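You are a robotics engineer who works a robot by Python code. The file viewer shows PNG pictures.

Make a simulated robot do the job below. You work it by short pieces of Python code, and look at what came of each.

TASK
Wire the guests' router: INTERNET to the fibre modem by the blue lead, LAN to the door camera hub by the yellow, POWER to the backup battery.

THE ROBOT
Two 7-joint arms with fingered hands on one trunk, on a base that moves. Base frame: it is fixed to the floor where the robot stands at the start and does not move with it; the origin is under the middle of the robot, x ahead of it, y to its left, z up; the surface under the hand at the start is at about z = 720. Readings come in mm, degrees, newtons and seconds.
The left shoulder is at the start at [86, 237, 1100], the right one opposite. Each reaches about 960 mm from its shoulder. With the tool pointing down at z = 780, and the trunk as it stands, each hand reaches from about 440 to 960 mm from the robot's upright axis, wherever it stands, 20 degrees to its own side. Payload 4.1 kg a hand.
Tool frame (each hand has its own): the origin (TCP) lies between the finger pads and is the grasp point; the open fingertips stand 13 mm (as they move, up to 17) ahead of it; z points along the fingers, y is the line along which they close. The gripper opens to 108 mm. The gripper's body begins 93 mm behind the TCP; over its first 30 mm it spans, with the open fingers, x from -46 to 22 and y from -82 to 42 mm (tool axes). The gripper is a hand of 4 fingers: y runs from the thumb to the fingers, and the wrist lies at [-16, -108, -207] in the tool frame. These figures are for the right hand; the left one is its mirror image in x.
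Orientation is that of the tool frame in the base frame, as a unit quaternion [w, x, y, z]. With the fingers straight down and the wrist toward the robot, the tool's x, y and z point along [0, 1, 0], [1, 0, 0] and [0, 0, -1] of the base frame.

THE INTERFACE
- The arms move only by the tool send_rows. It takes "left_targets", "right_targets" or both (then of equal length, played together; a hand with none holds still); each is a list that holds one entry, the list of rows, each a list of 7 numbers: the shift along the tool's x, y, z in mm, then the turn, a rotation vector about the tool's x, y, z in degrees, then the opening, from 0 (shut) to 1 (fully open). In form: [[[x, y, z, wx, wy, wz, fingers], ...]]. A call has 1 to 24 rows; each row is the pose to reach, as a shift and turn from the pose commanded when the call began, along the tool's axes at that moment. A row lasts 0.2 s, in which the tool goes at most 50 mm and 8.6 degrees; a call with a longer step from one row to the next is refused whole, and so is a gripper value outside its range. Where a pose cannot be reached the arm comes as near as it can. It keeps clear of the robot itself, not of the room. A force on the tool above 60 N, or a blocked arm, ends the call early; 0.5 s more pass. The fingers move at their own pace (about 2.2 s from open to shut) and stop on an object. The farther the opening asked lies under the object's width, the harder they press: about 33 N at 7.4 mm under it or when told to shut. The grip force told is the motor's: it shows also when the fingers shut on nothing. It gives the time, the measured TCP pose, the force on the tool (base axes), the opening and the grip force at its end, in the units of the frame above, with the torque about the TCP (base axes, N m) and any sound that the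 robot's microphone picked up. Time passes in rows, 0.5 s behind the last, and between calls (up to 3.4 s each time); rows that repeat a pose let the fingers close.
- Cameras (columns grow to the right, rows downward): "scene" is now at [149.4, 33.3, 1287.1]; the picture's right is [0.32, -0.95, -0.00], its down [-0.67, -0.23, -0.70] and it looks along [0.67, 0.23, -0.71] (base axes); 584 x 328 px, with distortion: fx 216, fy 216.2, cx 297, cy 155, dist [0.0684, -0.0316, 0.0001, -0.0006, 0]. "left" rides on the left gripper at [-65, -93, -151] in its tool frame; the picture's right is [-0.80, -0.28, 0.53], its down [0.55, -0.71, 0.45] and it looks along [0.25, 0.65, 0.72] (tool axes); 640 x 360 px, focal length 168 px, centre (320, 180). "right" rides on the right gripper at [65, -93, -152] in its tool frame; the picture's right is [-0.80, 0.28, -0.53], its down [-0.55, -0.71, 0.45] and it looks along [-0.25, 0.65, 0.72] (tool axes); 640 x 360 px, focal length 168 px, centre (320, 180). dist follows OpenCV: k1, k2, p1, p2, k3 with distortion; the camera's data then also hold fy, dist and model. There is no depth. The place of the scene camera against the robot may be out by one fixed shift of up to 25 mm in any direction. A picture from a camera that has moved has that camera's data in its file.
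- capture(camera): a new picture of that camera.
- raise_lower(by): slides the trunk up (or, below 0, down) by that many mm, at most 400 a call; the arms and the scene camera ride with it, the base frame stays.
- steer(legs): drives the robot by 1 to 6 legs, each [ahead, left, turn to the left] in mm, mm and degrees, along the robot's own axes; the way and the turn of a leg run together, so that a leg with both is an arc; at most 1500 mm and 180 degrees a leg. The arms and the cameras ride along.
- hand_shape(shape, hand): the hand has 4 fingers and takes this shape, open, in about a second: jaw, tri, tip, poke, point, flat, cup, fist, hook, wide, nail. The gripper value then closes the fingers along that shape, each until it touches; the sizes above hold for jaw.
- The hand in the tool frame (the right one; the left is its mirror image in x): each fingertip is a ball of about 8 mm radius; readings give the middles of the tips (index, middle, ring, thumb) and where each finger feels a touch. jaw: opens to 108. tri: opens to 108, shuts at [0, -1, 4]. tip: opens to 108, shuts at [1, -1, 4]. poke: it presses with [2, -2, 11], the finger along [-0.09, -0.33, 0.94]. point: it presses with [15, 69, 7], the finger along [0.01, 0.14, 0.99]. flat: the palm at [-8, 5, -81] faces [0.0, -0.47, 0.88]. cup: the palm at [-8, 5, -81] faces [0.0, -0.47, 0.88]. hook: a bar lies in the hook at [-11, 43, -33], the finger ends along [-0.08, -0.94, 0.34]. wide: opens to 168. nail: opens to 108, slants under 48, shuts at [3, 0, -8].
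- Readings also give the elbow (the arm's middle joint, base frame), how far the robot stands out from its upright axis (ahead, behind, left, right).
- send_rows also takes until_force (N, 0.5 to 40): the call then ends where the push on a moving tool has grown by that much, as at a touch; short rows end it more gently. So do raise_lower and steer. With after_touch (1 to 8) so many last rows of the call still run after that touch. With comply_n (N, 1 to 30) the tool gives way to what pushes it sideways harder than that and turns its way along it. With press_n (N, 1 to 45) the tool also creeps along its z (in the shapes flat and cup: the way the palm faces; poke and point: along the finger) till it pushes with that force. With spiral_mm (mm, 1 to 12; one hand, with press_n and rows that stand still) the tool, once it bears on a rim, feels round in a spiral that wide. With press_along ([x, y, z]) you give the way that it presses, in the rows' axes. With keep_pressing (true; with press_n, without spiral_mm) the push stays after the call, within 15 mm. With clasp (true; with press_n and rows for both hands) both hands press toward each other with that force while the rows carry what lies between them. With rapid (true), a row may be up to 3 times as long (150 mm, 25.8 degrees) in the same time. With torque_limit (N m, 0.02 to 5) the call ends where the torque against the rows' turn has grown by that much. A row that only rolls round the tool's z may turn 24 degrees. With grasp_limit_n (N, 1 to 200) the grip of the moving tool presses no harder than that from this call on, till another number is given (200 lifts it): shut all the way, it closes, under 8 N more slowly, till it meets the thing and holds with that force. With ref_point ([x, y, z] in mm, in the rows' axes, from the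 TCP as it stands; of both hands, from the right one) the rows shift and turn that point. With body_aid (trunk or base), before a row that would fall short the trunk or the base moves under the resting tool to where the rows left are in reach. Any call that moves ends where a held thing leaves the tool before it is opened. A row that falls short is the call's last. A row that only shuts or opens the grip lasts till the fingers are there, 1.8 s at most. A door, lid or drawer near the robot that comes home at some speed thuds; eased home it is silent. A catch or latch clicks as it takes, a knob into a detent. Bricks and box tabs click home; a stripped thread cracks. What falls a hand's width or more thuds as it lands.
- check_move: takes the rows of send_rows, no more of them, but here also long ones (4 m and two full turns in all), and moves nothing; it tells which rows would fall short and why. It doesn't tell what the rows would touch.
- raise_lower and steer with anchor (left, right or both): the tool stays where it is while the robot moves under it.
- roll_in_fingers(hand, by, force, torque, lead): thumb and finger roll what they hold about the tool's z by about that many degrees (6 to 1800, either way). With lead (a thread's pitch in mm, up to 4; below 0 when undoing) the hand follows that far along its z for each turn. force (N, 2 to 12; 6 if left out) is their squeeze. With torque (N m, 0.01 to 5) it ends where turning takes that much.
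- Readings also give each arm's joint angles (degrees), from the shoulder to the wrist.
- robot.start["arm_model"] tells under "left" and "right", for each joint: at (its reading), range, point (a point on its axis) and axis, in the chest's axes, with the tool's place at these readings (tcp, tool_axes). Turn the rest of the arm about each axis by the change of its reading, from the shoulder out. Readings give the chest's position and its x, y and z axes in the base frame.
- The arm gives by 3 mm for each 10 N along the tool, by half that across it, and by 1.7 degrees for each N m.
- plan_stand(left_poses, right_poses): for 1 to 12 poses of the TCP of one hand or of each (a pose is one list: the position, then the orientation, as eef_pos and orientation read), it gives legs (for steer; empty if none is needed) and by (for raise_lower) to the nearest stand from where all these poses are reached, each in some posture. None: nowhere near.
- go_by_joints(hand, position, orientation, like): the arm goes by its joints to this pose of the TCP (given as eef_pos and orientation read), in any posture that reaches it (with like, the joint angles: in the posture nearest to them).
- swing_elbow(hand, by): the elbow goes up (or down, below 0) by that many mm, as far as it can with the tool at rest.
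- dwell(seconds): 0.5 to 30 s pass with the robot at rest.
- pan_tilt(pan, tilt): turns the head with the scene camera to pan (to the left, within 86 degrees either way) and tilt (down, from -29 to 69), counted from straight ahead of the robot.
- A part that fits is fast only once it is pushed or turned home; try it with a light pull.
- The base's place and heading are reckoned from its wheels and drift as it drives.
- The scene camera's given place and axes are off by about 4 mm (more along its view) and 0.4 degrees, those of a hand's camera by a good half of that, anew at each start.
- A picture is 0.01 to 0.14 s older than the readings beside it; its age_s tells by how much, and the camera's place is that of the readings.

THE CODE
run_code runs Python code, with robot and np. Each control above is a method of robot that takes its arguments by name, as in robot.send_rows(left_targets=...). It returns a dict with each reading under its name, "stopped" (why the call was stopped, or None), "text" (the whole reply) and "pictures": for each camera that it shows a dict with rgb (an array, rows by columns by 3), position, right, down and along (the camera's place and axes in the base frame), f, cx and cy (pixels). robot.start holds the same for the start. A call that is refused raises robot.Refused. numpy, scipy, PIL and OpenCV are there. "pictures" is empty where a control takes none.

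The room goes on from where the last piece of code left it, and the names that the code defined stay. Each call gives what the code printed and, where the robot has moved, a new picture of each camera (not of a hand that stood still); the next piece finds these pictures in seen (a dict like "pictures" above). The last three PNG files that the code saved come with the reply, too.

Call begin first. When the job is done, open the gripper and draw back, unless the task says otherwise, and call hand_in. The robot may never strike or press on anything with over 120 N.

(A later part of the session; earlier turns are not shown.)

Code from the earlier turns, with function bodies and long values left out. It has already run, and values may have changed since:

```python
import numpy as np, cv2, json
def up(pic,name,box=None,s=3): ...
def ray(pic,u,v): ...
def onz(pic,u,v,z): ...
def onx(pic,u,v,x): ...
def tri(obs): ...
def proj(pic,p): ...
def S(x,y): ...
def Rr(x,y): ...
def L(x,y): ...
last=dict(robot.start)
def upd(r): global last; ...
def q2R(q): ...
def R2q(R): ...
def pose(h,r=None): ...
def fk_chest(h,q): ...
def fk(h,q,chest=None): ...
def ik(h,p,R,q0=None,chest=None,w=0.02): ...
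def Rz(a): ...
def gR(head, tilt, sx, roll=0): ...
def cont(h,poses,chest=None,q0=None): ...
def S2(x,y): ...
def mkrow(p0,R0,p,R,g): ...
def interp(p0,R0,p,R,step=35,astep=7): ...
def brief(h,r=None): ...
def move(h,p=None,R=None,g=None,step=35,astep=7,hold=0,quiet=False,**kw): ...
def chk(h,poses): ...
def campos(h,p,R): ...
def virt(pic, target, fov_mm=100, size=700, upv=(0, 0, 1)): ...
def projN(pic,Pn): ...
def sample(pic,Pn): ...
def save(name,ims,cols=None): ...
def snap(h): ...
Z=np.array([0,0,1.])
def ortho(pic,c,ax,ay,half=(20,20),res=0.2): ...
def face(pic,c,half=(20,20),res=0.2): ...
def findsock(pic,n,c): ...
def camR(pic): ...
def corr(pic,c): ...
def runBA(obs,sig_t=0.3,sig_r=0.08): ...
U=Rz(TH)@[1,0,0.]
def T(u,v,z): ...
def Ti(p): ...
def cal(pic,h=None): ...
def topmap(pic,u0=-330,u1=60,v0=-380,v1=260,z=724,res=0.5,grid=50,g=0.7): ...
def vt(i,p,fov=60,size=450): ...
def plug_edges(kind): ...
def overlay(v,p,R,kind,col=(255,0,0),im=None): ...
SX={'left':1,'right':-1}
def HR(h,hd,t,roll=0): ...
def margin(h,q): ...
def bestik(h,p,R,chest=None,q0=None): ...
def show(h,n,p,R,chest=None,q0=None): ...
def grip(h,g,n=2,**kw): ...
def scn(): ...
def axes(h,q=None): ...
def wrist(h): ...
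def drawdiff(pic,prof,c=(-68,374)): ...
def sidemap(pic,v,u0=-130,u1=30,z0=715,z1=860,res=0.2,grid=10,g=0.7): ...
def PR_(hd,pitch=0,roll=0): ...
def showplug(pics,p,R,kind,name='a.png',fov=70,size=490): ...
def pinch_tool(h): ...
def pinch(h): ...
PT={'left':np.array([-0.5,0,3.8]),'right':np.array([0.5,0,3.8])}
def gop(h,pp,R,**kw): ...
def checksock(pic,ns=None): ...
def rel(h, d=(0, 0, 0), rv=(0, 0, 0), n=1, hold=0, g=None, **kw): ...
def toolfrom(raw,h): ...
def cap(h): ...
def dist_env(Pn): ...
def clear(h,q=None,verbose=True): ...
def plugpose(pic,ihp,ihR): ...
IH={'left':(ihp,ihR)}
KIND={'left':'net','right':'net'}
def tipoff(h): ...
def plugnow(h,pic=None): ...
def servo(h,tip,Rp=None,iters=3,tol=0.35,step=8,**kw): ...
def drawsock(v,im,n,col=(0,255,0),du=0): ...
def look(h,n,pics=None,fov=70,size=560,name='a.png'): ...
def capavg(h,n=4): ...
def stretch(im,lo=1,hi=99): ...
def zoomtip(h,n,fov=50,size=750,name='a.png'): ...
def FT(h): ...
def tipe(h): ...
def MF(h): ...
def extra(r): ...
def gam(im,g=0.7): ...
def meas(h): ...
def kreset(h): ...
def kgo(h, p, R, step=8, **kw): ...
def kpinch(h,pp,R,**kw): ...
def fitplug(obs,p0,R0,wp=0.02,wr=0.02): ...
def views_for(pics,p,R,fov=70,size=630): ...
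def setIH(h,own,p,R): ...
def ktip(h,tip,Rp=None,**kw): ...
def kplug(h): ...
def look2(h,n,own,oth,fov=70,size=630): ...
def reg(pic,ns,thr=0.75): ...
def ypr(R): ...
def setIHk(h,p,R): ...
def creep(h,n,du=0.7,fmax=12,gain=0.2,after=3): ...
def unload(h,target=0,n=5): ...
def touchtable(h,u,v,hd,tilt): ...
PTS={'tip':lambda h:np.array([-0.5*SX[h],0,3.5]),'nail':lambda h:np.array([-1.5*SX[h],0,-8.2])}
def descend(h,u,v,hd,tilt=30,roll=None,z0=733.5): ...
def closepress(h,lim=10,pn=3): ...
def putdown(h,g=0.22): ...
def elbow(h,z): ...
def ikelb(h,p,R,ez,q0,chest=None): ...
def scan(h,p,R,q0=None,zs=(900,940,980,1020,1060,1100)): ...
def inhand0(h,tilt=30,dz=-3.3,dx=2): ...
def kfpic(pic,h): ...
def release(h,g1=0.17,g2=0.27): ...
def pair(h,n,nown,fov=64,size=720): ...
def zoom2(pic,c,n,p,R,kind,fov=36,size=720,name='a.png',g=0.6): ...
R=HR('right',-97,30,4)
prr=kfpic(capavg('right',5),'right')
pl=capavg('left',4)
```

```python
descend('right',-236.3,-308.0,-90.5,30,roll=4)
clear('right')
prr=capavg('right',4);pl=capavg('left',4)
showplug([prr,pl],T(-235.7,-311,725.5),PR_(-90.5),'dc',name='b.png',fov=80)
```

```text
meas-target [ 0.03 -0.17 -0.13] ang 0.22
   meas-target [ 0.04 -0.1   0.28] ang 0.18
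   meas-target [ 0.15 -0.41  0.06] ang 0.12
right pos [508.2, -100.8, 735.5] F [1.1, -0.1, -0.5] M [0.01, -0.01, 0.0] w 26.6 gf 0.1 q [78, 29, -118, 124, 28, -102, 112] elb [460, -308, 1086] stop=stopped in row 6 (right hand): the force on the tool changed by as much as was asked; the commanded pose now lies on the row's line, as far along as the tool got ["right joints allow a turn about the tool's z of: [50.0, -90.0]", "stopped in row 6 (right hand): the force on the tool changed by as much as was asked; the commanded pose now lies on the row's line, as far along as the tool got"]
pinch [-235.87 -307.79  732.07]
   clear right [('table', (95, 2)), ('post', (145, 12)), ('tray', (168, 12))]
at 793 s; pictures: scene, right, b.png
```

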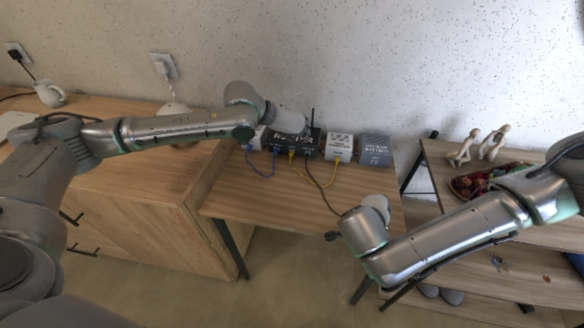

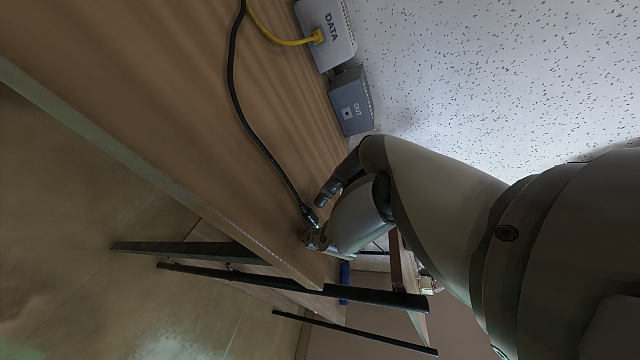

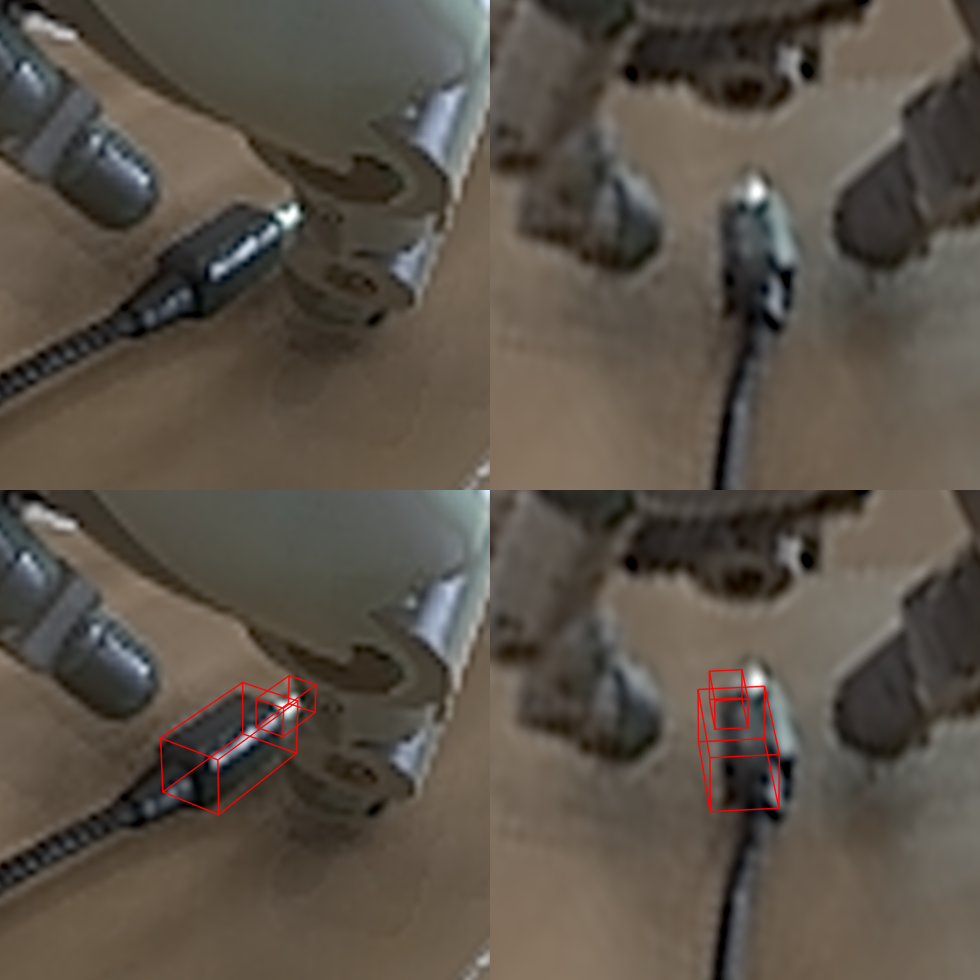

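```python
rel('right',-4*Z-0.6*U,n=10,hold=2,until_force=2.3);brief('right')
rel('right',0*Z,n=1,hold=3);print(MF('right'))
p,R=meas('right');print('pinch',Ti(p+R@PT['right']))
prr=capavg('right',4);pl=capavg('left',4)
showplug([prr,pl],T(-235.7,-311,725.5),PR_(-90.5),'dc',name='b.png',fov=80)
```

```text
right pos [508.3, -101.0, 735.3] F [0.1, 1.4, 1.4] M [0.01, 0.02, 0.02] w 26.8 gf 0.0 q [78, 29, -118, 124, 28, -102, 112] elb [460, -308, 1086] stop=stopped in row 3 (right hand): the force on the tool changed by as much as was asked; the commanded pose now lies on the row's line, as far along as the tool got ['right_touch: [-, -, -, [2.9, -25.9, 13.3]]', "right joints allow a turn about the tool's z of: [50.0, -90.0]", "stopped in row 3 (right hand): the force on the tool changed by as much as was asked; the commanded pose now lies on the row's line, as far along as the tool got"]
[0.2  0.42 1.02]
pinch [-235.32 -309.37  730.92]
at 795 s; pictures: scene, b.png
```

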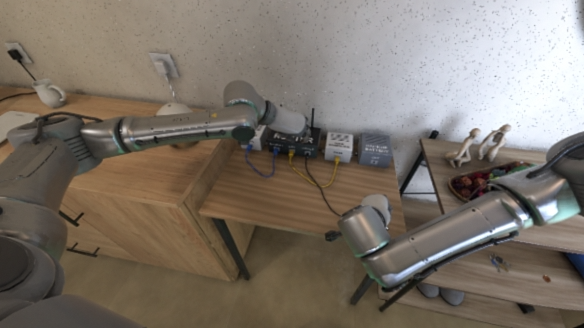

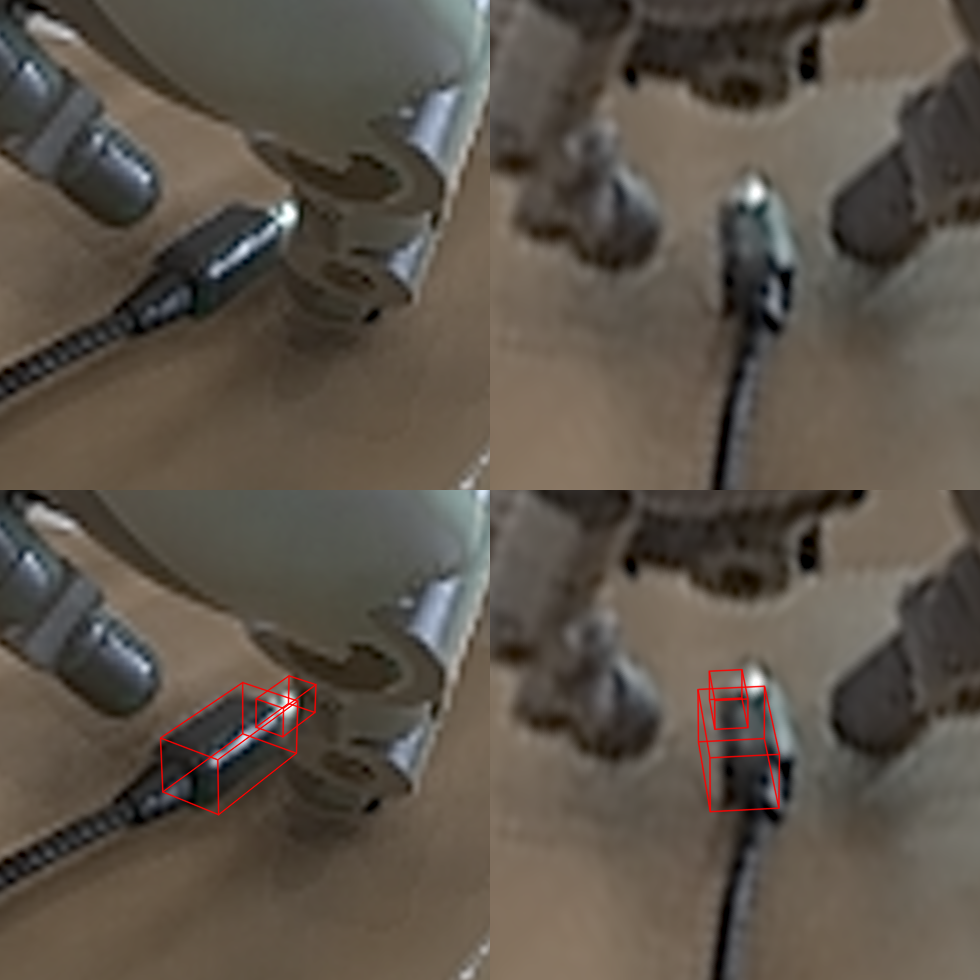

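```python
closepress('right',10,3)
prr=capavg('right',4);pl=capavg('left',4)
showplug([prr,pl],T(-235.7,-311,725.5),PR_(-90.5),'dc',name='b.png',fov=80)
```

```text
right pos [507.9, -101.5, 734.0] F [-0.2, 0.7, 1.3] M [0.02, 0.02, 0.01] w 7.2 gf 10.1 q [78, 29, -118, 124, 28, -102, 112] elb [462, -313, 1084] stop=None ['right_touch: [[0.6, 3.3, 3.9], -, -, [1.0, -11.1, 4.7]]', "right joints allow a turn about the tool's z of: [50.0, -90.0]"]
[[2.3, 7.7, 5.0], [-9.1, -1.3, -63.5], [-27.3, -4.9, -70.9], [-0.3, -15.3, 3.0]] [-240.25 -308.19  729.77]
at 798 s; pictures: scene, right, b.png
```

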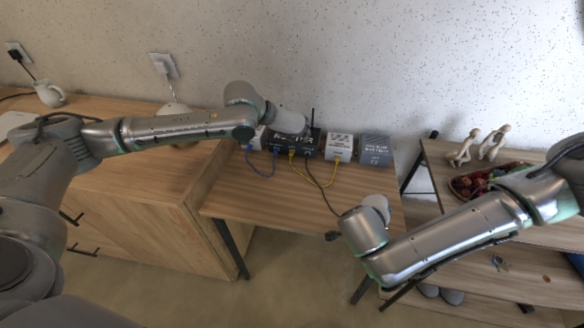

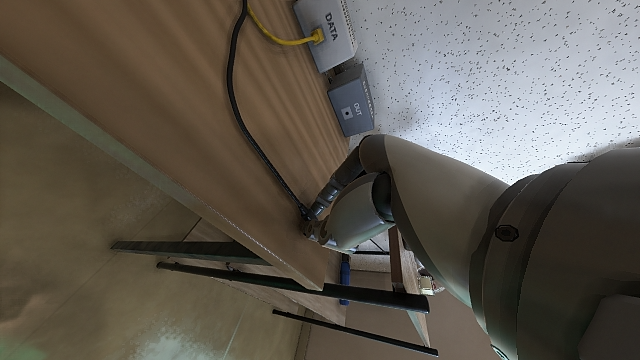

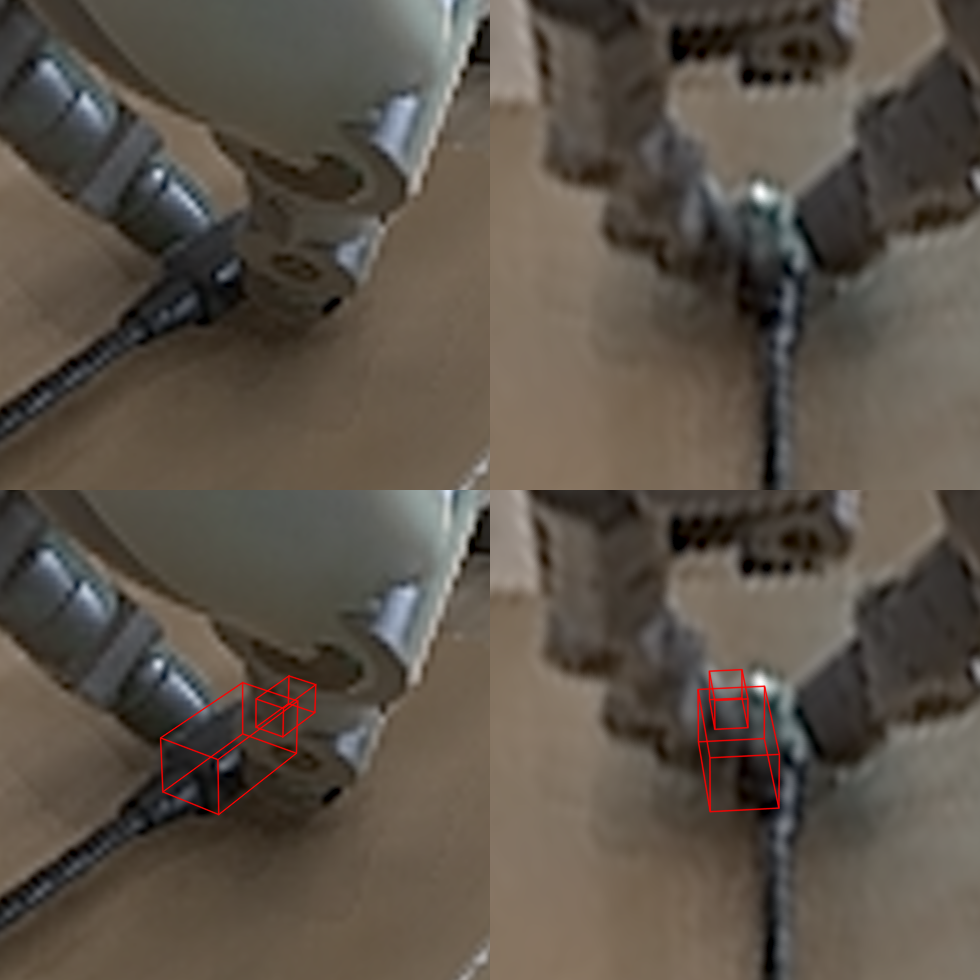

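```python
rel('right',14*Z,n=3,hold=2,grasp_limit_n=28);brief('right');print(last['right_fingertips'])
KIND['right']='dc';IH['right']=inhand0('right',30,dz=-4.5,dx=2.5);kreset('right')
p,R=kplug('right');print(Ti(p))
prr=kfpic(capavg('right',4),'right');pl=capavg('left',4)
showplug([prr,pl],p,R,'dc',name='b.png',fov=80)
```

```text
right pos [507.7, -101.3, 747.3] F [0.0, -0.8, 1.1] M [0.01, 0.0, 0.04] w 7.1 gf 12.6 q [79, 30, -117, 126, 29, -103, 112] elb [460, -315, 1095] stop=None ['right_touch: [[1.2, 3.7, 4.3], -, -, [0.7, -7.6, 3.7]]', "right joints allow a turn about the tool's z of: [50.0, -90.0]"]
[[0.8, 8.1, 4.1], [-9.1, -1.3, -63.5], [-26.7, -3.3, -70.7], [0.5, -14.0, 3.2]]
[-236.27 -311.17  739.28]
at 799 s; pictures: scene, right, b.png
```

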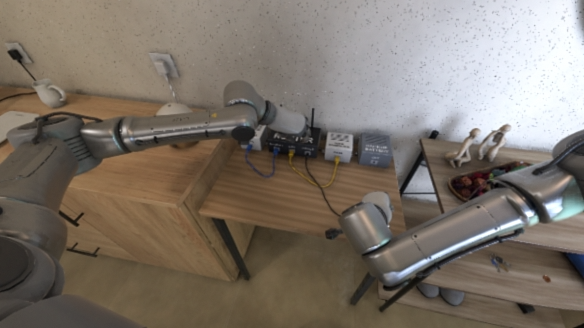

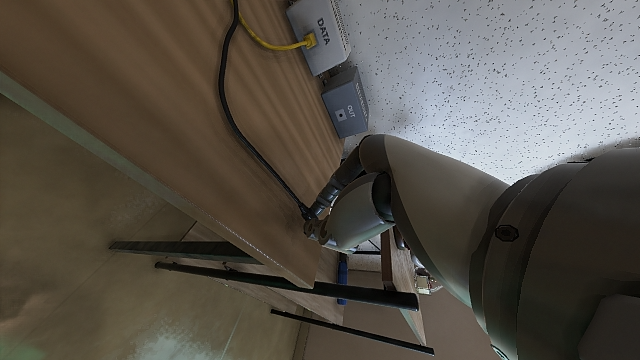

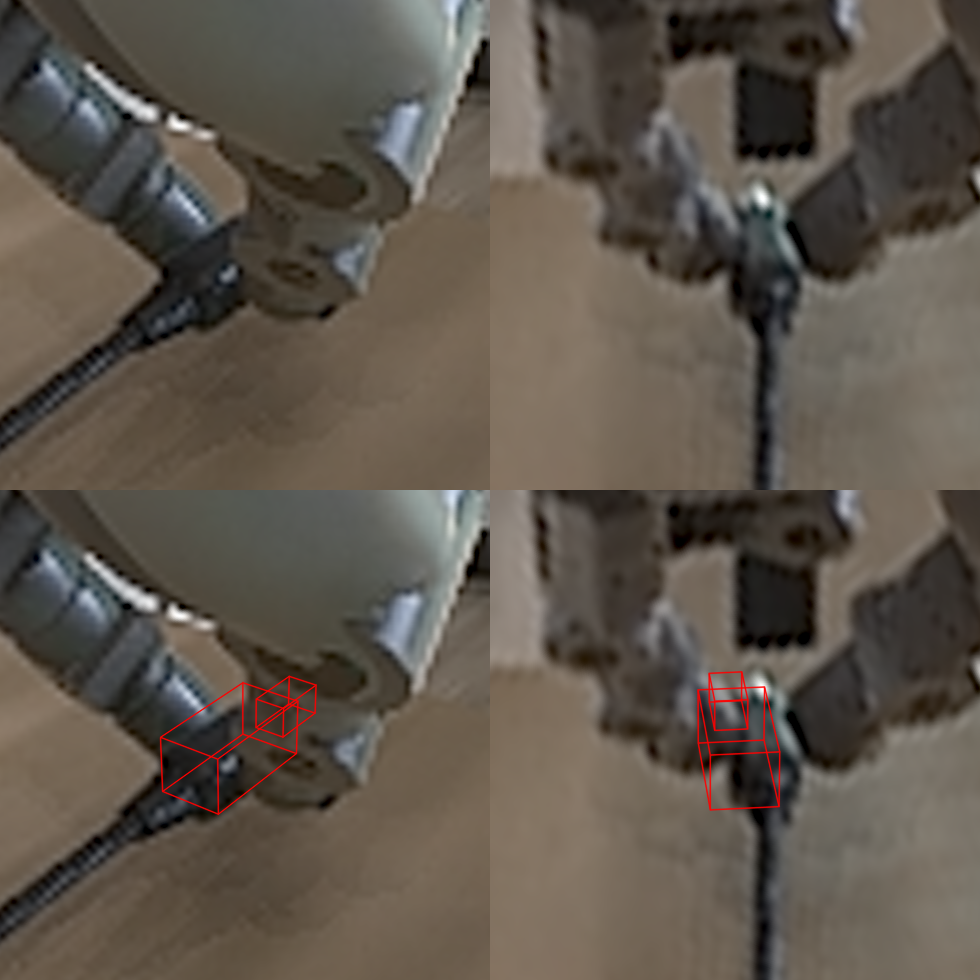

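```python
rel('right',3*Z,n=1,hold=6,grasp_limit_n=28);brief('right');print(last['right_fingertips'])
prr=capavg('right',4);pl=capavg('left',4);kreset('right');p,R=kplug('right')
showplug([prr,pl],p,R,'dc',name='b.png',fov=80)
```

```text
right pos [508.3, -101.1, 750.9] F [-0.6, -0.4, 0.2] M [0.03, -0.06, -0.01] w 7.1 gf 12.0 q [79, 30, -117, 126, 29, -103, 112] elb [460, -314, 1094] stop=None ['right_touch: [[1.1, 4.1, 3.9], -, -, [0.3, -7.9, 3.0]]', "right joints allow a turn about the tool's z of: [50.0, -90.0]"]
[[0.8, 9.3, 4.2], [-9.1, -1.3, -63.5], [-26.7, -3.3, -70.7], [0.5, -14.0, 3.2]]
at 801 s; pictures: scene, b.png
```

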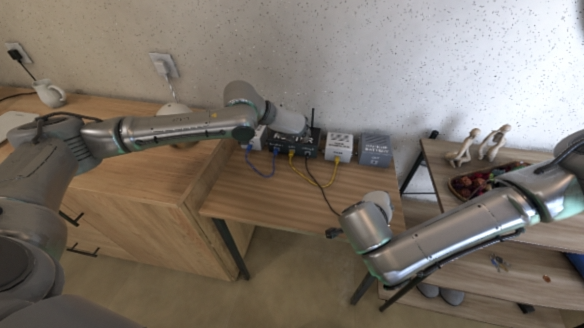

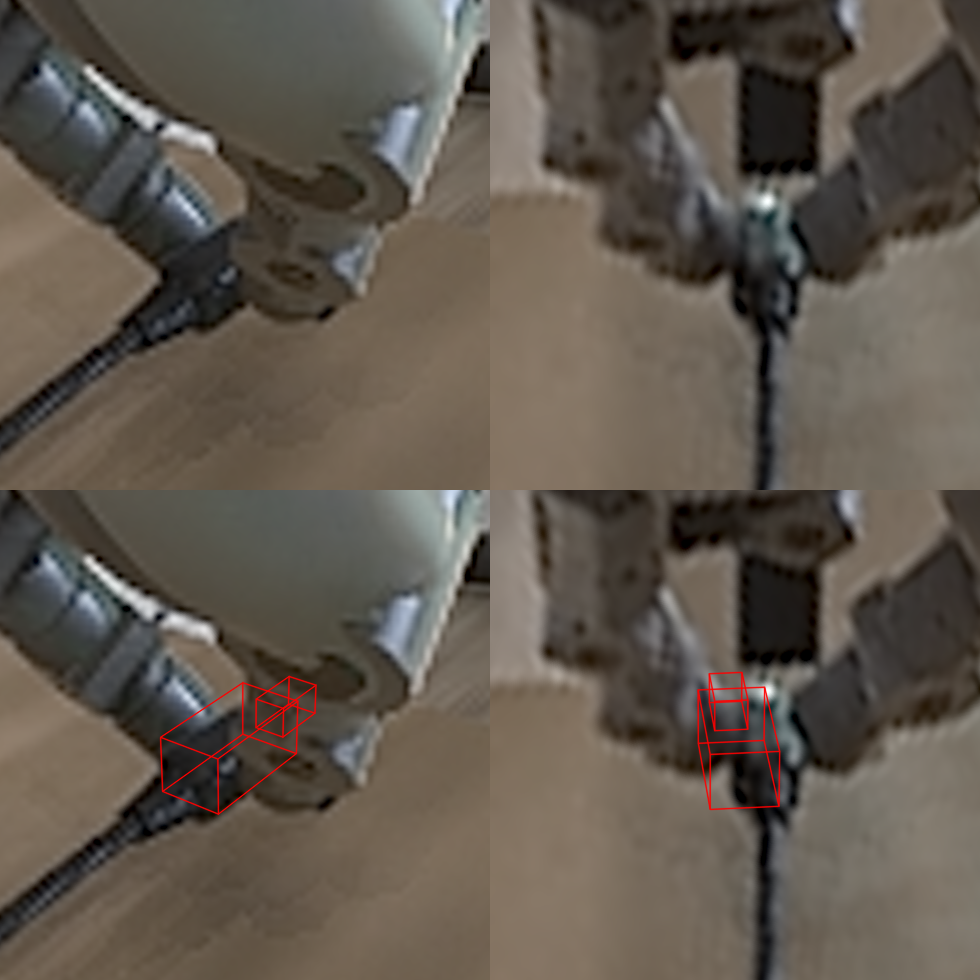

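```python
rel('right',-9*Z,n=3,hold=1,until_force=2.5);brief('right')
rel('right',0*Z,n=1,hold=6,grasp_limit_n=22);brief('right');print(last['right_fingertips'])
print(last['text'])
```

```text
right pos [508.8, -101.7, 740.8] F [-0.7, -0.2, 0.1] M [0.02, -0.04, 0.04] w 7.1 gf 13.0 q [78, 30, -117, 125, 28, -103, 112] elb [459, -316, 1086] stop=None ['right_touch: [[1.3, 3.5, 4.3], -, -, [0.6, -8.5, 3.3]]', "right joints allow a turn about the tool's z of: [50.0, -90.0]"]
right pos [508.8, -101.7, 740.8] F [0.2, 0.1, -1.1] M [0.01, 0.0, 0.02] w 7.3 gf 10.1 q [78, 30, -117, 125, 28, -103, 112] elb [459, -316, 1086] stop=None ['right_touch: [[1.0, 4.1, 4.0], -, -, [-0.2, -7.4, 3.0]]', "right joints allow a turn about the tool's z of: [50.0, -90.0]"]
[[0.5, 6.8, 4.7], [-9.1, -1.3, -63.5], [-26.7, -3.3, -70.7], [0.5, -14.0, 3.2]]
clock: 804.5
left_eef_pos: [647.2, 190.5, 857.6]
left_orientation: [0.018, 0.962, 0.072, 0.261]
left_force: [0.6, 0.6, -0.2]
left_mean force: [0.09, 0.11, 0.02]
left_moment: [0.0, -0.03, -0.01]
left_width: 13.5
left_finger_force: 0.0
left_shape: tip
left_fingertips: [[-0.4, 15.3, 5.2], [9.7, -4.7, -51.4], [26.8, -7.6, -59.7], [0.0, -16.1, 3.1]]
left_joint angles: [42.8, 62.6, -51.5, 119.4, 60.3, -41.5, -26.6]
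left_elbow: [293.8, 538.0, 1032.3]
right_eef_pos: [508.8, -101.7, 740.8]
right_orientation: [0.217, 0.647, 0.716, -0.146]
right_force: [0.2, 0.1, -1.1]
right_mean force: [0.09, -0.04, 0.11]
right_moment: [0.01, 0.0, 0.02]
right_width: 7.3
right_finger_force: 10.1
right_shape: tip
right_fingertips: [[0.5, 6.8, 4.7], [-9.1, -1.3, -63.5], [-26.7, -3.3, -70.7], [0.5, -14.0, 3.2]]
right_touch: [[1.0, 4.1, 4.0], -, -, [-0.2, -7.4, 3.0]]
right_joint angles: [78.5, 29.7, -117.2, 125.1, 28.4, -102.7, 111.7]
right_elbow: [459.0, -315.7, 1085.7]
right joints allow a turn about the tool's z of: [50.0, -90.0]
trunk travel left (down, up): [-646.0, 294.0]
robot x, y, heading: [0.8, 3.8, -0.2]
stands out: [674.0, 289.0, 616.0, 389.0]
chest position: [4.5, 1.6, 1139.5]
chest axes: [[1.0, 0.0, -0.004], [0.0, 1.0, -0.0011], [0.004, 0.0011, 1.0]]
head pan, tilt: [18.7, 45.1]
at 805 s; pictures: scene, right
```

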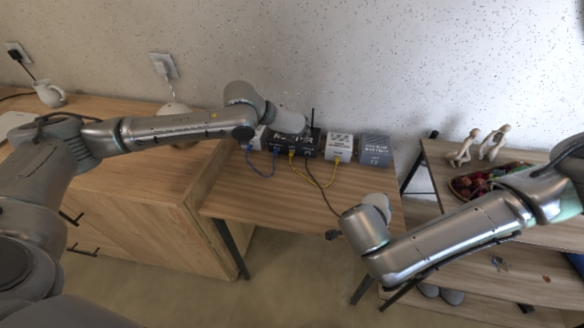

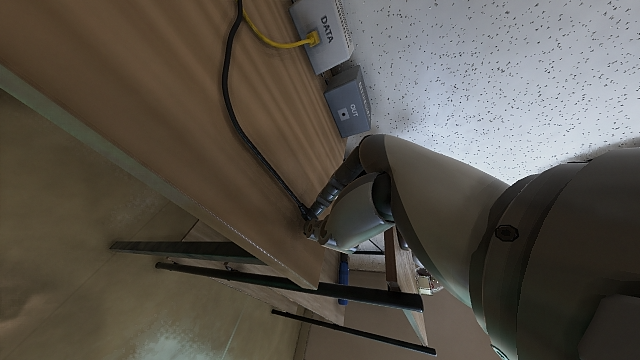

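```python
rel('right',-9*Z,n=18,until_force=2.2);brief('right')
rel('right',0.7*Z,n=1)
grip('right',0.2,n=2);rel('right',22*Z,n=4,hold=1);brief('right')
kreset('right');prr=kfpic(capavg('right',5),'right')
save('a.png',[topmap(prr,-280,-190,-360,-250,z=725.5,res=0.15,grid=10)])
pl=capavg('left',4)
showplug([prr,pl],T(-237,-311,725.5),PR_(-90),'dc',name='b.png',fov=80)
print(Ti(pinch('right')))
```

```text
right pos [508.4, -101.4, 735.5] F [-0.8, -0.1, 0.2] M [-0.02, -0.03, -0.02] w 7.6 gf 9.7 q [78, 29, -118, 124, 28, -102, 112] elb [460, -312, 1083] stop=stopped in row 17 (right hand): the force on the tool changed by as much as was asked; the commanded pose now lies on the row's line, as far along as the tool got ['right_touch: [[1.4, 3.6, 3.6], -, -, [0.2, -8.0, 2.4]]', "right joints allow a turn about the tool's z of: [50.0, -90.0]", "stopped in row 17 (right hand): the force on the tool changed by as much as was asked; the commanded pose now lies on the row's line, as far along as the tool got"]
right pos [508.9, -102.0, 757.1] F [-0.3, -0.2, -0.2] M [0.01, 0.0, 0.0] w 24.1 gf 0.1 q [80, 30, -116, 127, 30, -103, 111] elb [462, -319, 1099] stop=None ["right joints allow a turn about the tool's z of: [50.0, -90.0]"]
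[-235.85 -309.91  754.67]
at 812 s; pictures: scene, right, a.png, b.png
```

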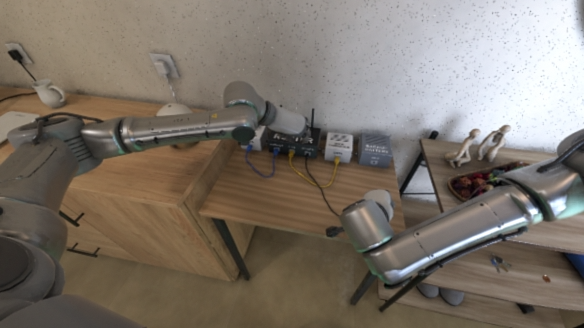

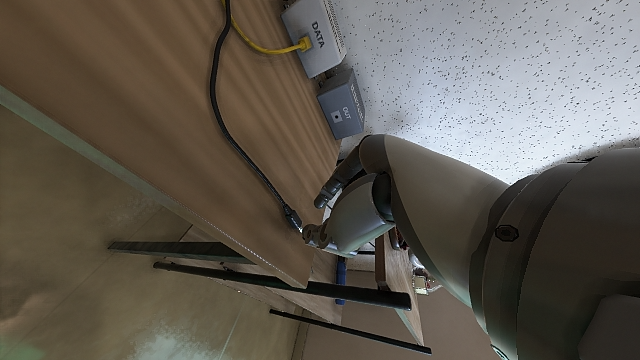

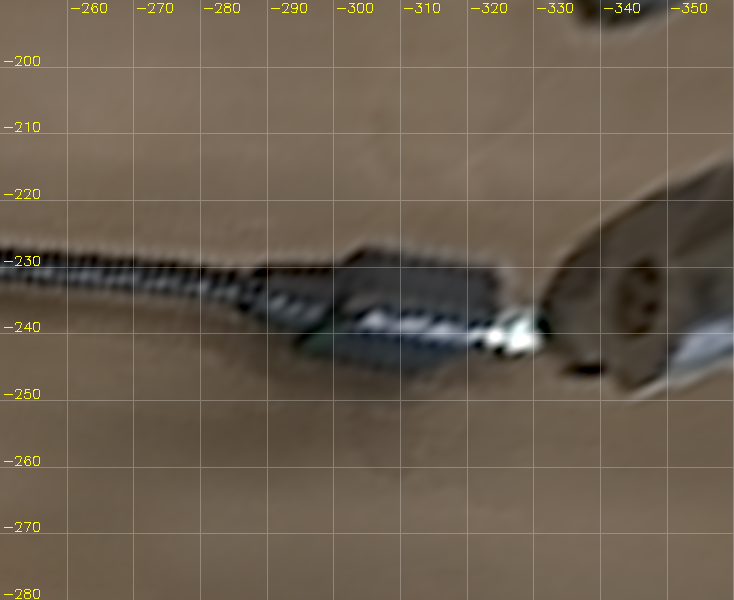

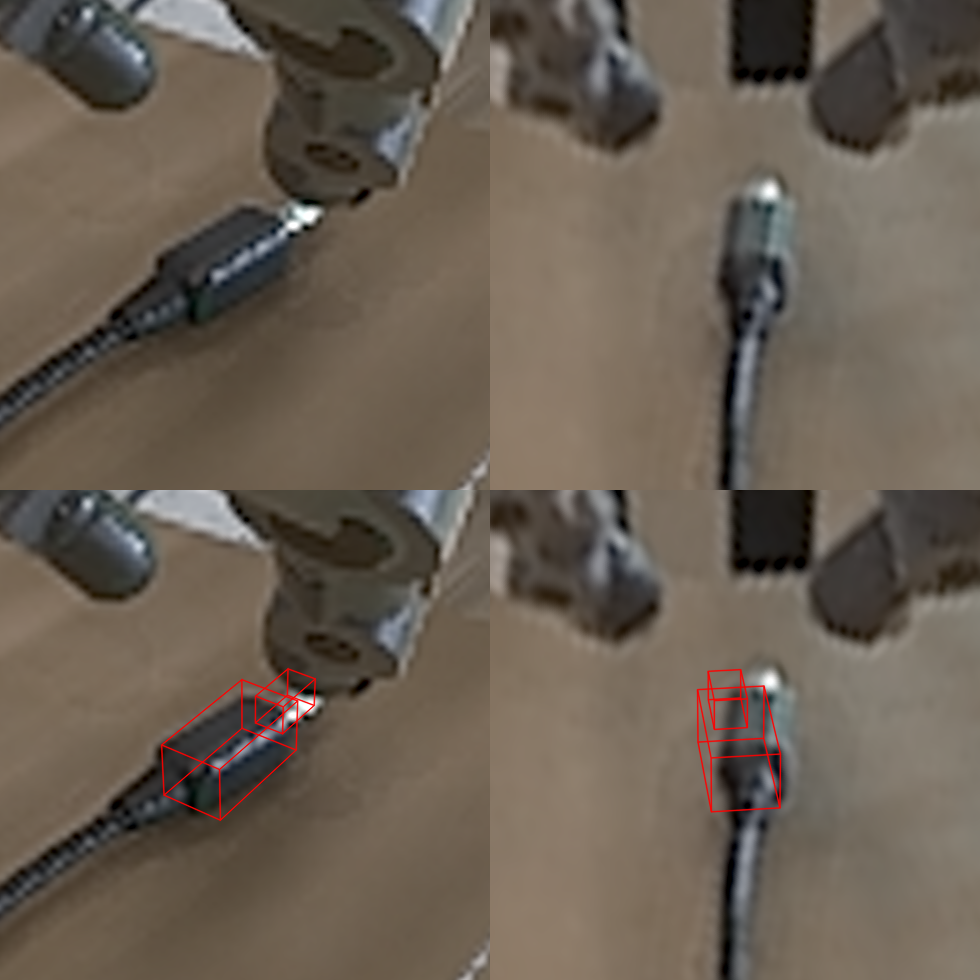

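```python
descend('right',-236.3,-307.5,-97,30,roll=2,z0=733.5)
for i in range(3):
    rel('right',0*Z,n=1,hold=3);F=MF('right');print(F)
    if F[2]>0.8: break
    rel('right',-3*Z,n=8,hold=1,until_force=2.3)
brief('right');clear('right')
p,R=meas('right');print('pinch',Ti(p+R@PT['right']))
prr=capavg('right',4);pl=capavg('left',4)
showplug([prr,pl],T(-237,-310,725.5),PR_(-97),'dc',name='b.png',fov=80)
```

```text
meas-target [-0.67  0.27  0.28] ang 0.46
   meas-target [-0.21  0.87  0.16] ang 0.33
   meas-target [ 0.15  0.63 -0.44] ang 0.36
right pos [508.0, -101.1, 734.0] F [-0.2, 0.3, 1.5] M [0.02, 0.01, -0.04] w 24.1 gf 0.1 q [76, 29, -113, 122, 34, -104, 113] elb [458, -312, 1075] stop=stopped in row 8 (right hand): the force on the tool changed by as much as was asked; the commanded pose now lies on the row's line, as far along as the tool got ['right_touch: [-, -, -, [3.0, -22.8, 12.8]]', "right joints allow a turn about the tool's z of: [60.0, -90.0]", "stopped in row 8 (right hand): the force on the tool changed by as much as was asked; the commanded pose now lies on the row's line, as far along as the tool got"]
pinch [-236.63 -308.02  730.17]
[-0.37  0.49  0.97]
right pos [508.0, -101.1, 734.0] F [0.1, 0.3, 0.6] M [0.03, 0.01, -0.02] w 24.1 gf 0.1 q [76, 29, -113, 122, 34, -104, 113] elb [458, -312, 1075] stop=None ['right_touch: [-, -, -, [3.2, -23.5, 12.9]]', "right joints allow a turn about the tool's z of: [60.0, -90.0]"]
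   clear right [('table', (93, 2)), ('post', (142, 12)), ('tray', (165, 12))]
pinch [-236.63 -308.03  730.17]
at 818 s; pictures: scene, right, b.png
```

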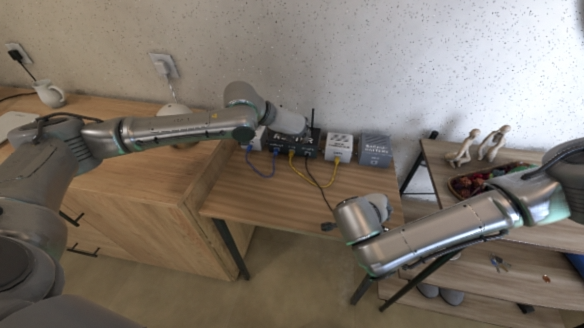

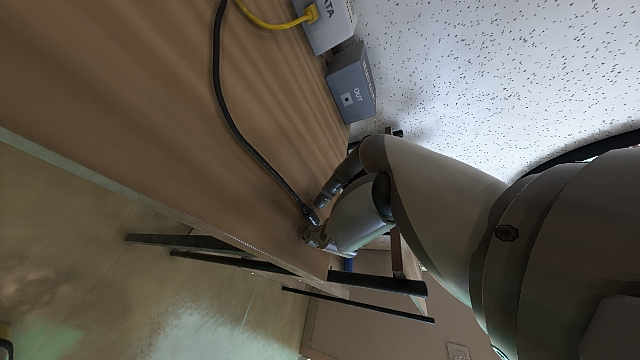

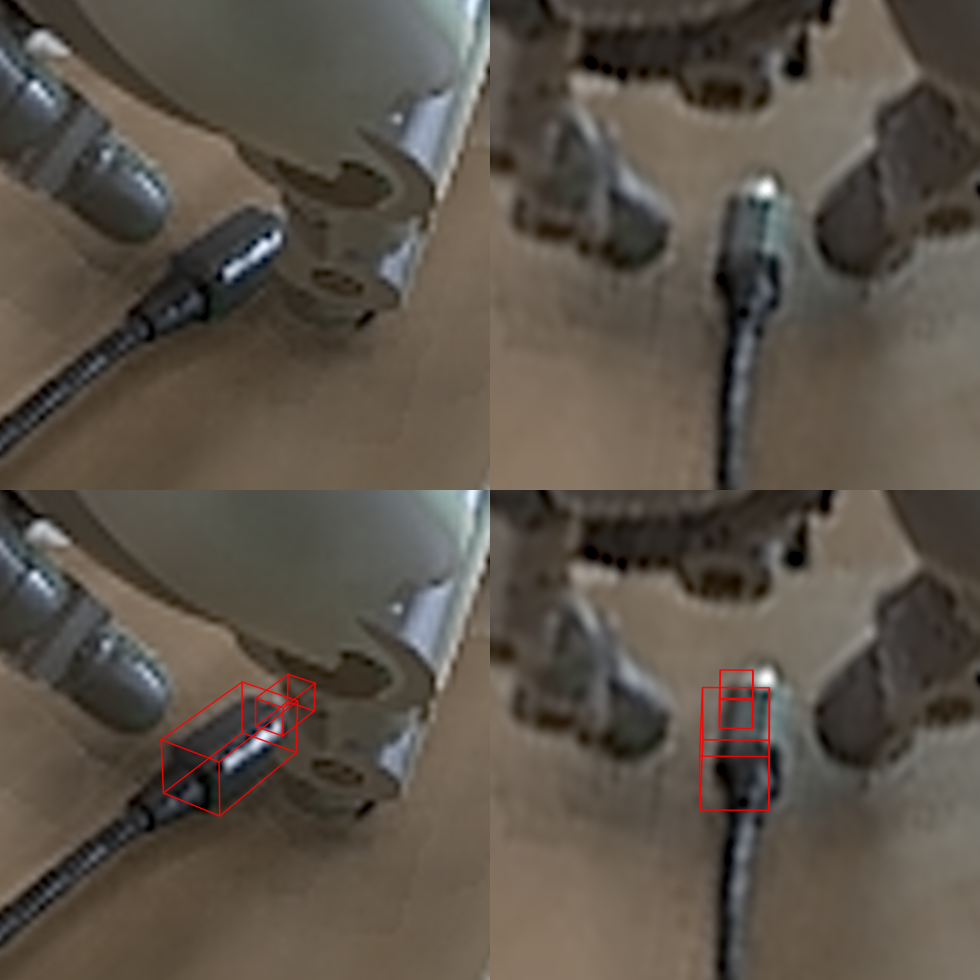

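```python
closepress('right',12,2)
rel('right',0*Z,n=1,hold=6,grasp_limit_n=28);brief('right');print(last['right_fingertips'])
rel('right',3*Z,n=3,hold=2);brief('right');print(last['right_fingertips'])
rel('right',9*Z,n=3,hold=2);brief('right');print(last['right_fingertips'])
R0=gR(0,30,SX['right'],2);IH['right']=(PT['right']+R0.T@np.array([2.5,-1.5,-4.3]),R0.T);kreset('right')
p,R=kplug('right');print(Ti(p))
prr=kfpic(capavg('right',4),'right');pl=capavg('left',4)
showplug([prr,pl],p,R,'dc',name='b.png',fov=80)
```

```text
right pos [507.9, -100.9, 734.2] F [0.2, -0.1, 2.7] M [0.01, 0.05, -0.03] w 9.7 gf 5.7 q [77, 28, -113, 122, 34, -104, 113] elb [459, -307, 1075] stop=None ['right_touch: [[1.6, 6.0, 4.1], -, -, [0.9, -9.1, 5.6]]', "right joints allow a turn about the tool's z of: [60.0, -90.0]"]
[[1.4, 10.7, 4.1], [-8.4, -3.0, -61.7], [-27.4, -4.6, -70.4], [0.4, -13.2, 2.9]] [-237.9  -307.32  730.68]
right pos [507.8, -101.2, 734.0] F [-0.5, 0.0, 1.7] M [0.01, 0.02, -0.03] w 7.6 gf 27.8 q [76, 28, -113, 122, 34, -104, 113] elb [458, -308, 1075] stop=None ['right_touch: [[0.8, 5.9, 3.1], -, -, [1.5, -7.4, 3.9]]', "right joints allow a turn about the tool's z of: [60.0, -90.0]"]
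[[1.1, 9.3, 3.6], [-8.8, -1.7, -64.1], [-27.3, -4.8, -70.8], [1.7, -11.3, 2.8]]
right pos [507.4, -101.5, 735.3] F [0.6, -0.4, -0.3] M [-0.01, 0.01, 0.0] w 9.0 gf 12.8 q [77, 29, -113, 122, 34, -105, 113] elb [461, -311, 1076] stop=None ['right_touch: [[1.0, 6.4, 4.2], -, -, [0.3, -6.6, 3.0]]', "right joints allow a turn about the tool's z of: [60.0, -90.0]"]
[[1.0, 10.8, 4.4], [-8.8, -1.7, -64.1], [-27.1, -4.3, -72.0], [1.5, -12.1, 3.4]]
right pos [509.2, -101.9, 744.3] F [0.1, -1.2, -0.3] M [-0.01, 0.0, -0.03] w 8.8 gf 12.5 q [77, 29, -112, 123, 35, -105, 112] elb [459, -312, 1080] stop=None ['right_touch: [[1.3, 5.8, 4.4], -, -, [0.4, -6.5, 3.3]]', "right joints allow a turn about the tool's z of: [50.0, -280.0]"]
[[1.0, 10.8, 4.4], [-9.3, -2.3, -64.2], [-27.4, -4.8, -70.7], [0.0, -12.2, 3.2]]
[-238.08 -311.24  736.54]
at 824 s; pictures: scene, right, b.png
```

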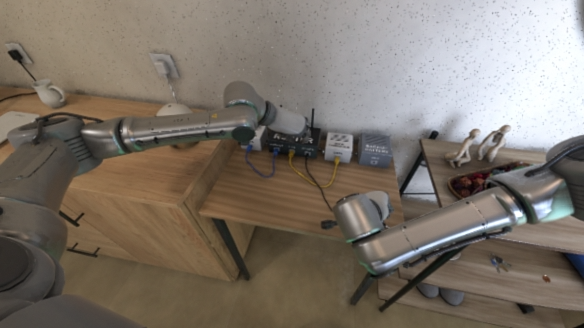

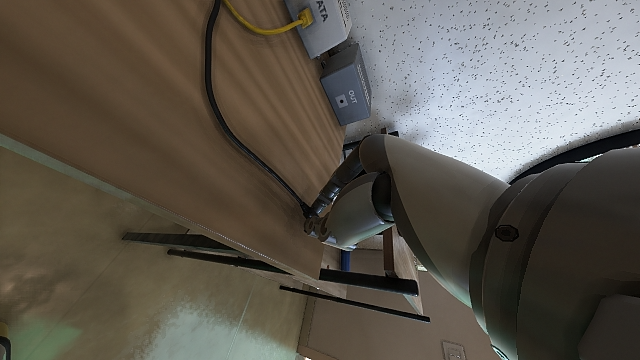

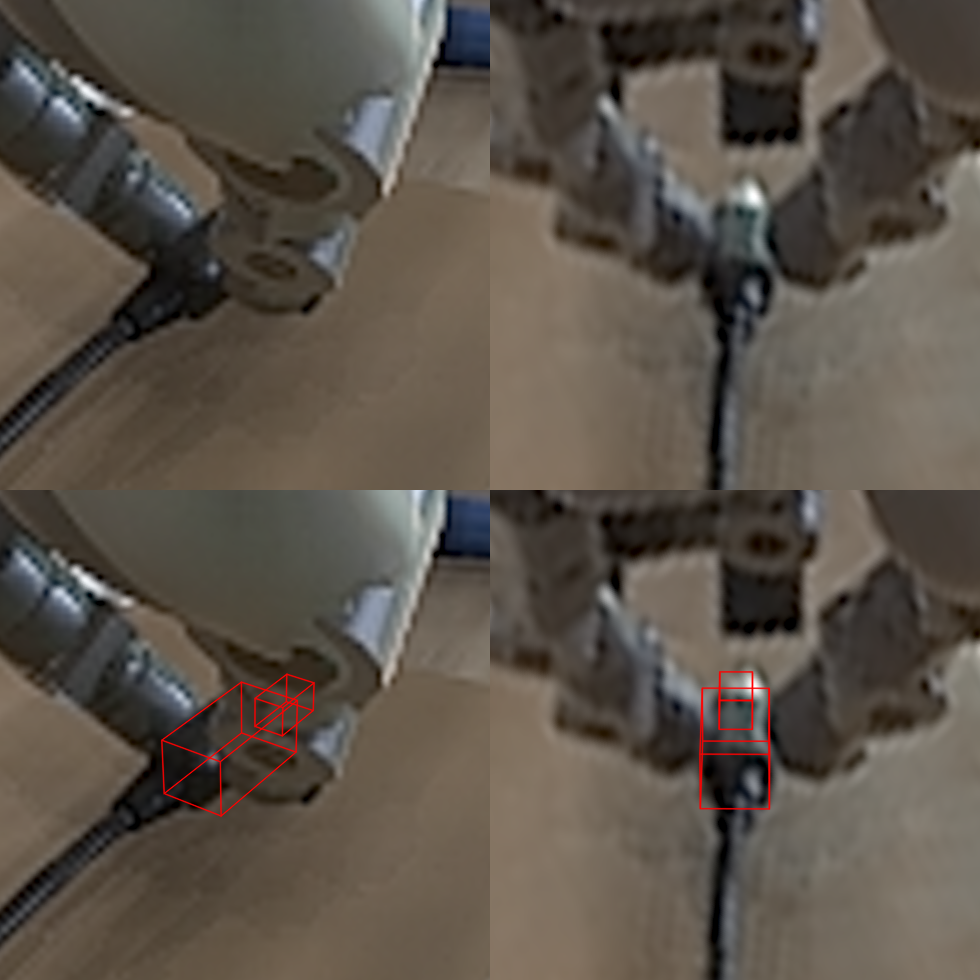

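```python
rel('right',-12*Z,n=20,until_force=2.2);brief('right')
rel('right',0.7*Z,n=1)
grip('right',0.2,n=2);rel('right',30*Z,n=4,hold=1);brief('right')
kreset('right');prr=kfpic(capavg('right',5),'right')
save('a.png',[topmap(prr,-280,-190,-360,-250,z=725.5,res=0.15,grid=10)])
PTn=PTS['nail']('right')
for t in (38,41):
    R=HR('right',-97,t,4);print('grasp',t);scan('right',T(-237,-308,727)-R@PTn,R,q0=last['right_joint angles'],zs=(1060,1100,1130))
    R=HR('right',0,t,4);print('bat',t);scan('right',T(-13,-300,746)-R@PTn,R,zs=(940,980,1020))
```

```text
right pos [507.3, -99.8, 733.5] F [0.5, -0.2, 1.8] M [0.02, 0.03, -0.01] w 9.8 gf 12.6 q [76, 29, -113, 122, 34, -105, 112] elb [459, -309, 1072] stop=stopped in row 20 (right hand): the force on the tool changed by as much as was asked; the commanded pose now lies on the row's line, as far along as the tool got ['right_touch: [[0.8, 5.8, 2.5], -, -, [1.2, -7.4, 4.1]]', "right joints allow a turn about the tool's z of: [60.0, -90.0]", "stopped in row 20 (right hand): the force on the tool changed by as much as was asked; the commanded pose now lies on the row's line, as far along as the tool got"]
right pos [509.1, -101.5, 763.2] F [-0.6, -0.4, -0.5] M [0.01, 0.01, -0.01] w 22.2 gf 0.0 q [81, 30, -114, 126, 38, -104, 114] elb [467, -305, 1107] stop=None ["right joints allow a turn about the tool's z of: [50.0, -90.0]"]
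grasp 38
1060 [  76.   24. -116.  117.   36. -109.  112.] 0.0   clear right [('table', (56, 2)), ('post', (133, 12)), ('tray', (155, 12))]
1100 [  83.   21. -123.  118.   42. -103.  119.] 0.0   clear right [('table', (56, 2)), ('post', (167, 12)), ('tray', (177, 12))]
1130 [  89.   18. -128.  118.   47.  -98.  124.] 0.0   clear right [('table', (56, 2)), ('post', (192, 9)), ('tray', (200, 12))]
bat 38
940 [ 45.  36. -54.  88.  68. -36. -63.] 0.0   clear right [('tray', (26, 0)), ('shelf', (33, 2)), ('post', (57, 12))]
980 [ 52.  40. -66.  89.  71. -27. -57.] 0.0   clear right [('tray', (26, 0)), ('shelf', (33, 2)), ('fig', (58, 0))]
1020 [ 59.  43. -79.  89.  71. -17. -49.] 0.0   clear right [('tray', (26, 0)), ('shelf', (33, 2)), ('fig', (58, 0))]
grasp 41
1060 [  76.   22. -117.  115.   38. -111.  111.] 0.0   clear right [('table', (49, 2)), ('post', (137, 12)), ('shelf', (157, 12))]
1100 [  84.   19. -124.  116.   45. -104.  118.] 0.0   clear right [('table', (49, 2)), ('post', (171, 12)), ('tray', (181, 12))]
1130 [  89.   15. -129.  117.   49.  -99.  123.] 0.0   clear right [('table', (49, 2)), ('post', (199, 9)), ('tray', (204, 12))]
bat 41
940 [ 45.  37. -56.  90.  65. -32. -61.] 0.0   clear right [('tray', (21, 0)), ('shelf', (32, 2)), ('post', (58, 12))]
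980 [ 51.  41. -68.  90.  65. -22. -53.] 0.0   clear right [('tray', (21, 0)), ('shelf', (32, 2)), ('post', (64, 8))]
1020 [ 59.  43. -82.  89.  59. -13. -40.] 0.0   clear right [('tray', (21, 0)), ('shelf', (32, 2)), ('post', (61, 7))]
at 833 s; pictures: scene, right, a.png
```

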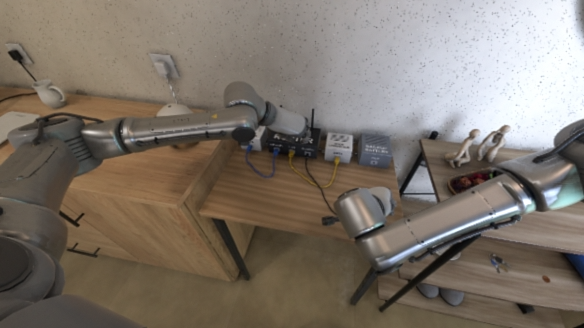

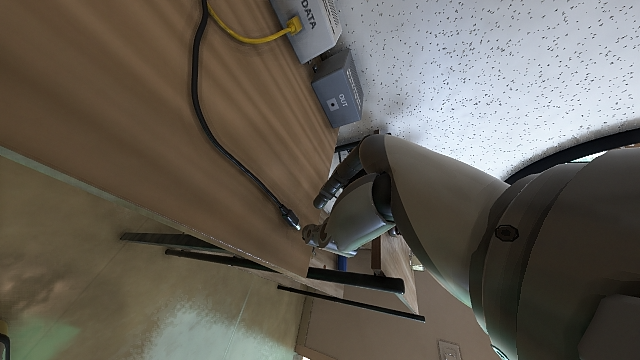

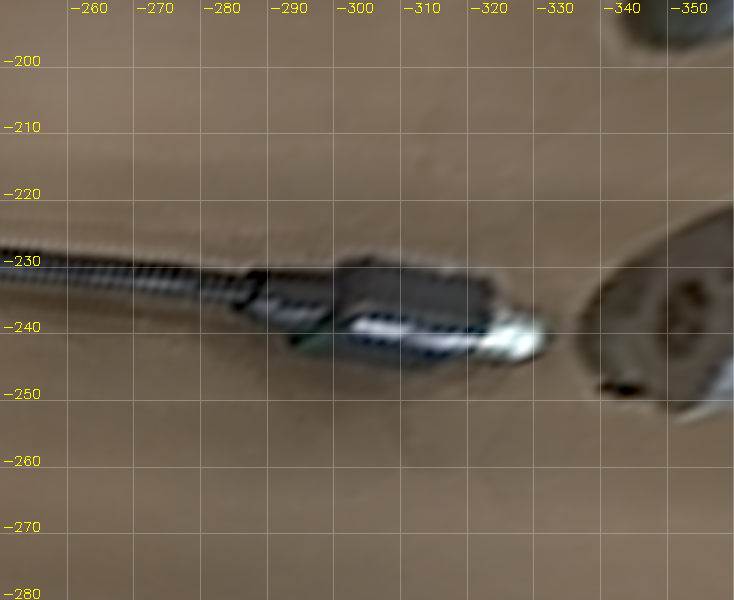

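```python
rel('right',25*Z,n=3)
upd(robot.hand_shape(shape='nail',hand='right'));PT['right']=PTS['nail']('right')
grip('right',0.2,n=3);brief('right');print(last['right_fingertips'])
gop('right',T(-237.3,-307,756),HR('right',-97,38,4));clear('right')
if last['right_elbow'][2]<1085: elbow('right',1100)
kreset('right');prr=kfpic(capavg('right',5),'right')
save('a.png',[topmap(prr,-280,-190,-360,-250,z=725.5,res=0.15,grid=10)])
pl=capavg('left',4)
showplug([prr,pl],T(-237.7,-310,725.5),PR_(-98),'dc',name='b.png',fov=80)
print(Ti(pinch('right')))
```

```text
right pos [507.3, -101.4, 788.3] F [0.0, 0.2, 0.7] M [0.0, 0.0, 0.02] w 20.3 gf 0.0 q [86, 30, -114, 128, 42, -103, 116] elb [466, -299, 1142] stop=None ["right joints allow a turn about the tool's z of: [50.0, -90.0]"]
[[2.1, 18.2, -7.7], [-9.4, -4.0, -50.9], [-27.2, -8.4, -59.5], [-0.5, -19.3, -9.1]]
right pos [509.4, -107.3, 751.3] F [-0.1, -0.4, -0.8] M [0.0, -0.01, 0.03] w 20.3 gf 0.1 q [86, 22, -121, 122, 45, -105, 119] elb [475, -251, 1125] stop=None ["right joints allow a turn about the tool's z of: [50.0, -280.0]"]
   err [1.6 0.4 0.8] 0.2
   clear right [('table', (87, 2)), ('post', (190, 12)), ('tray', (197, 12))]
[-236.27 -307.14  757.37]
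at 839 s; pictures: scene, right, a.png, b.png
```

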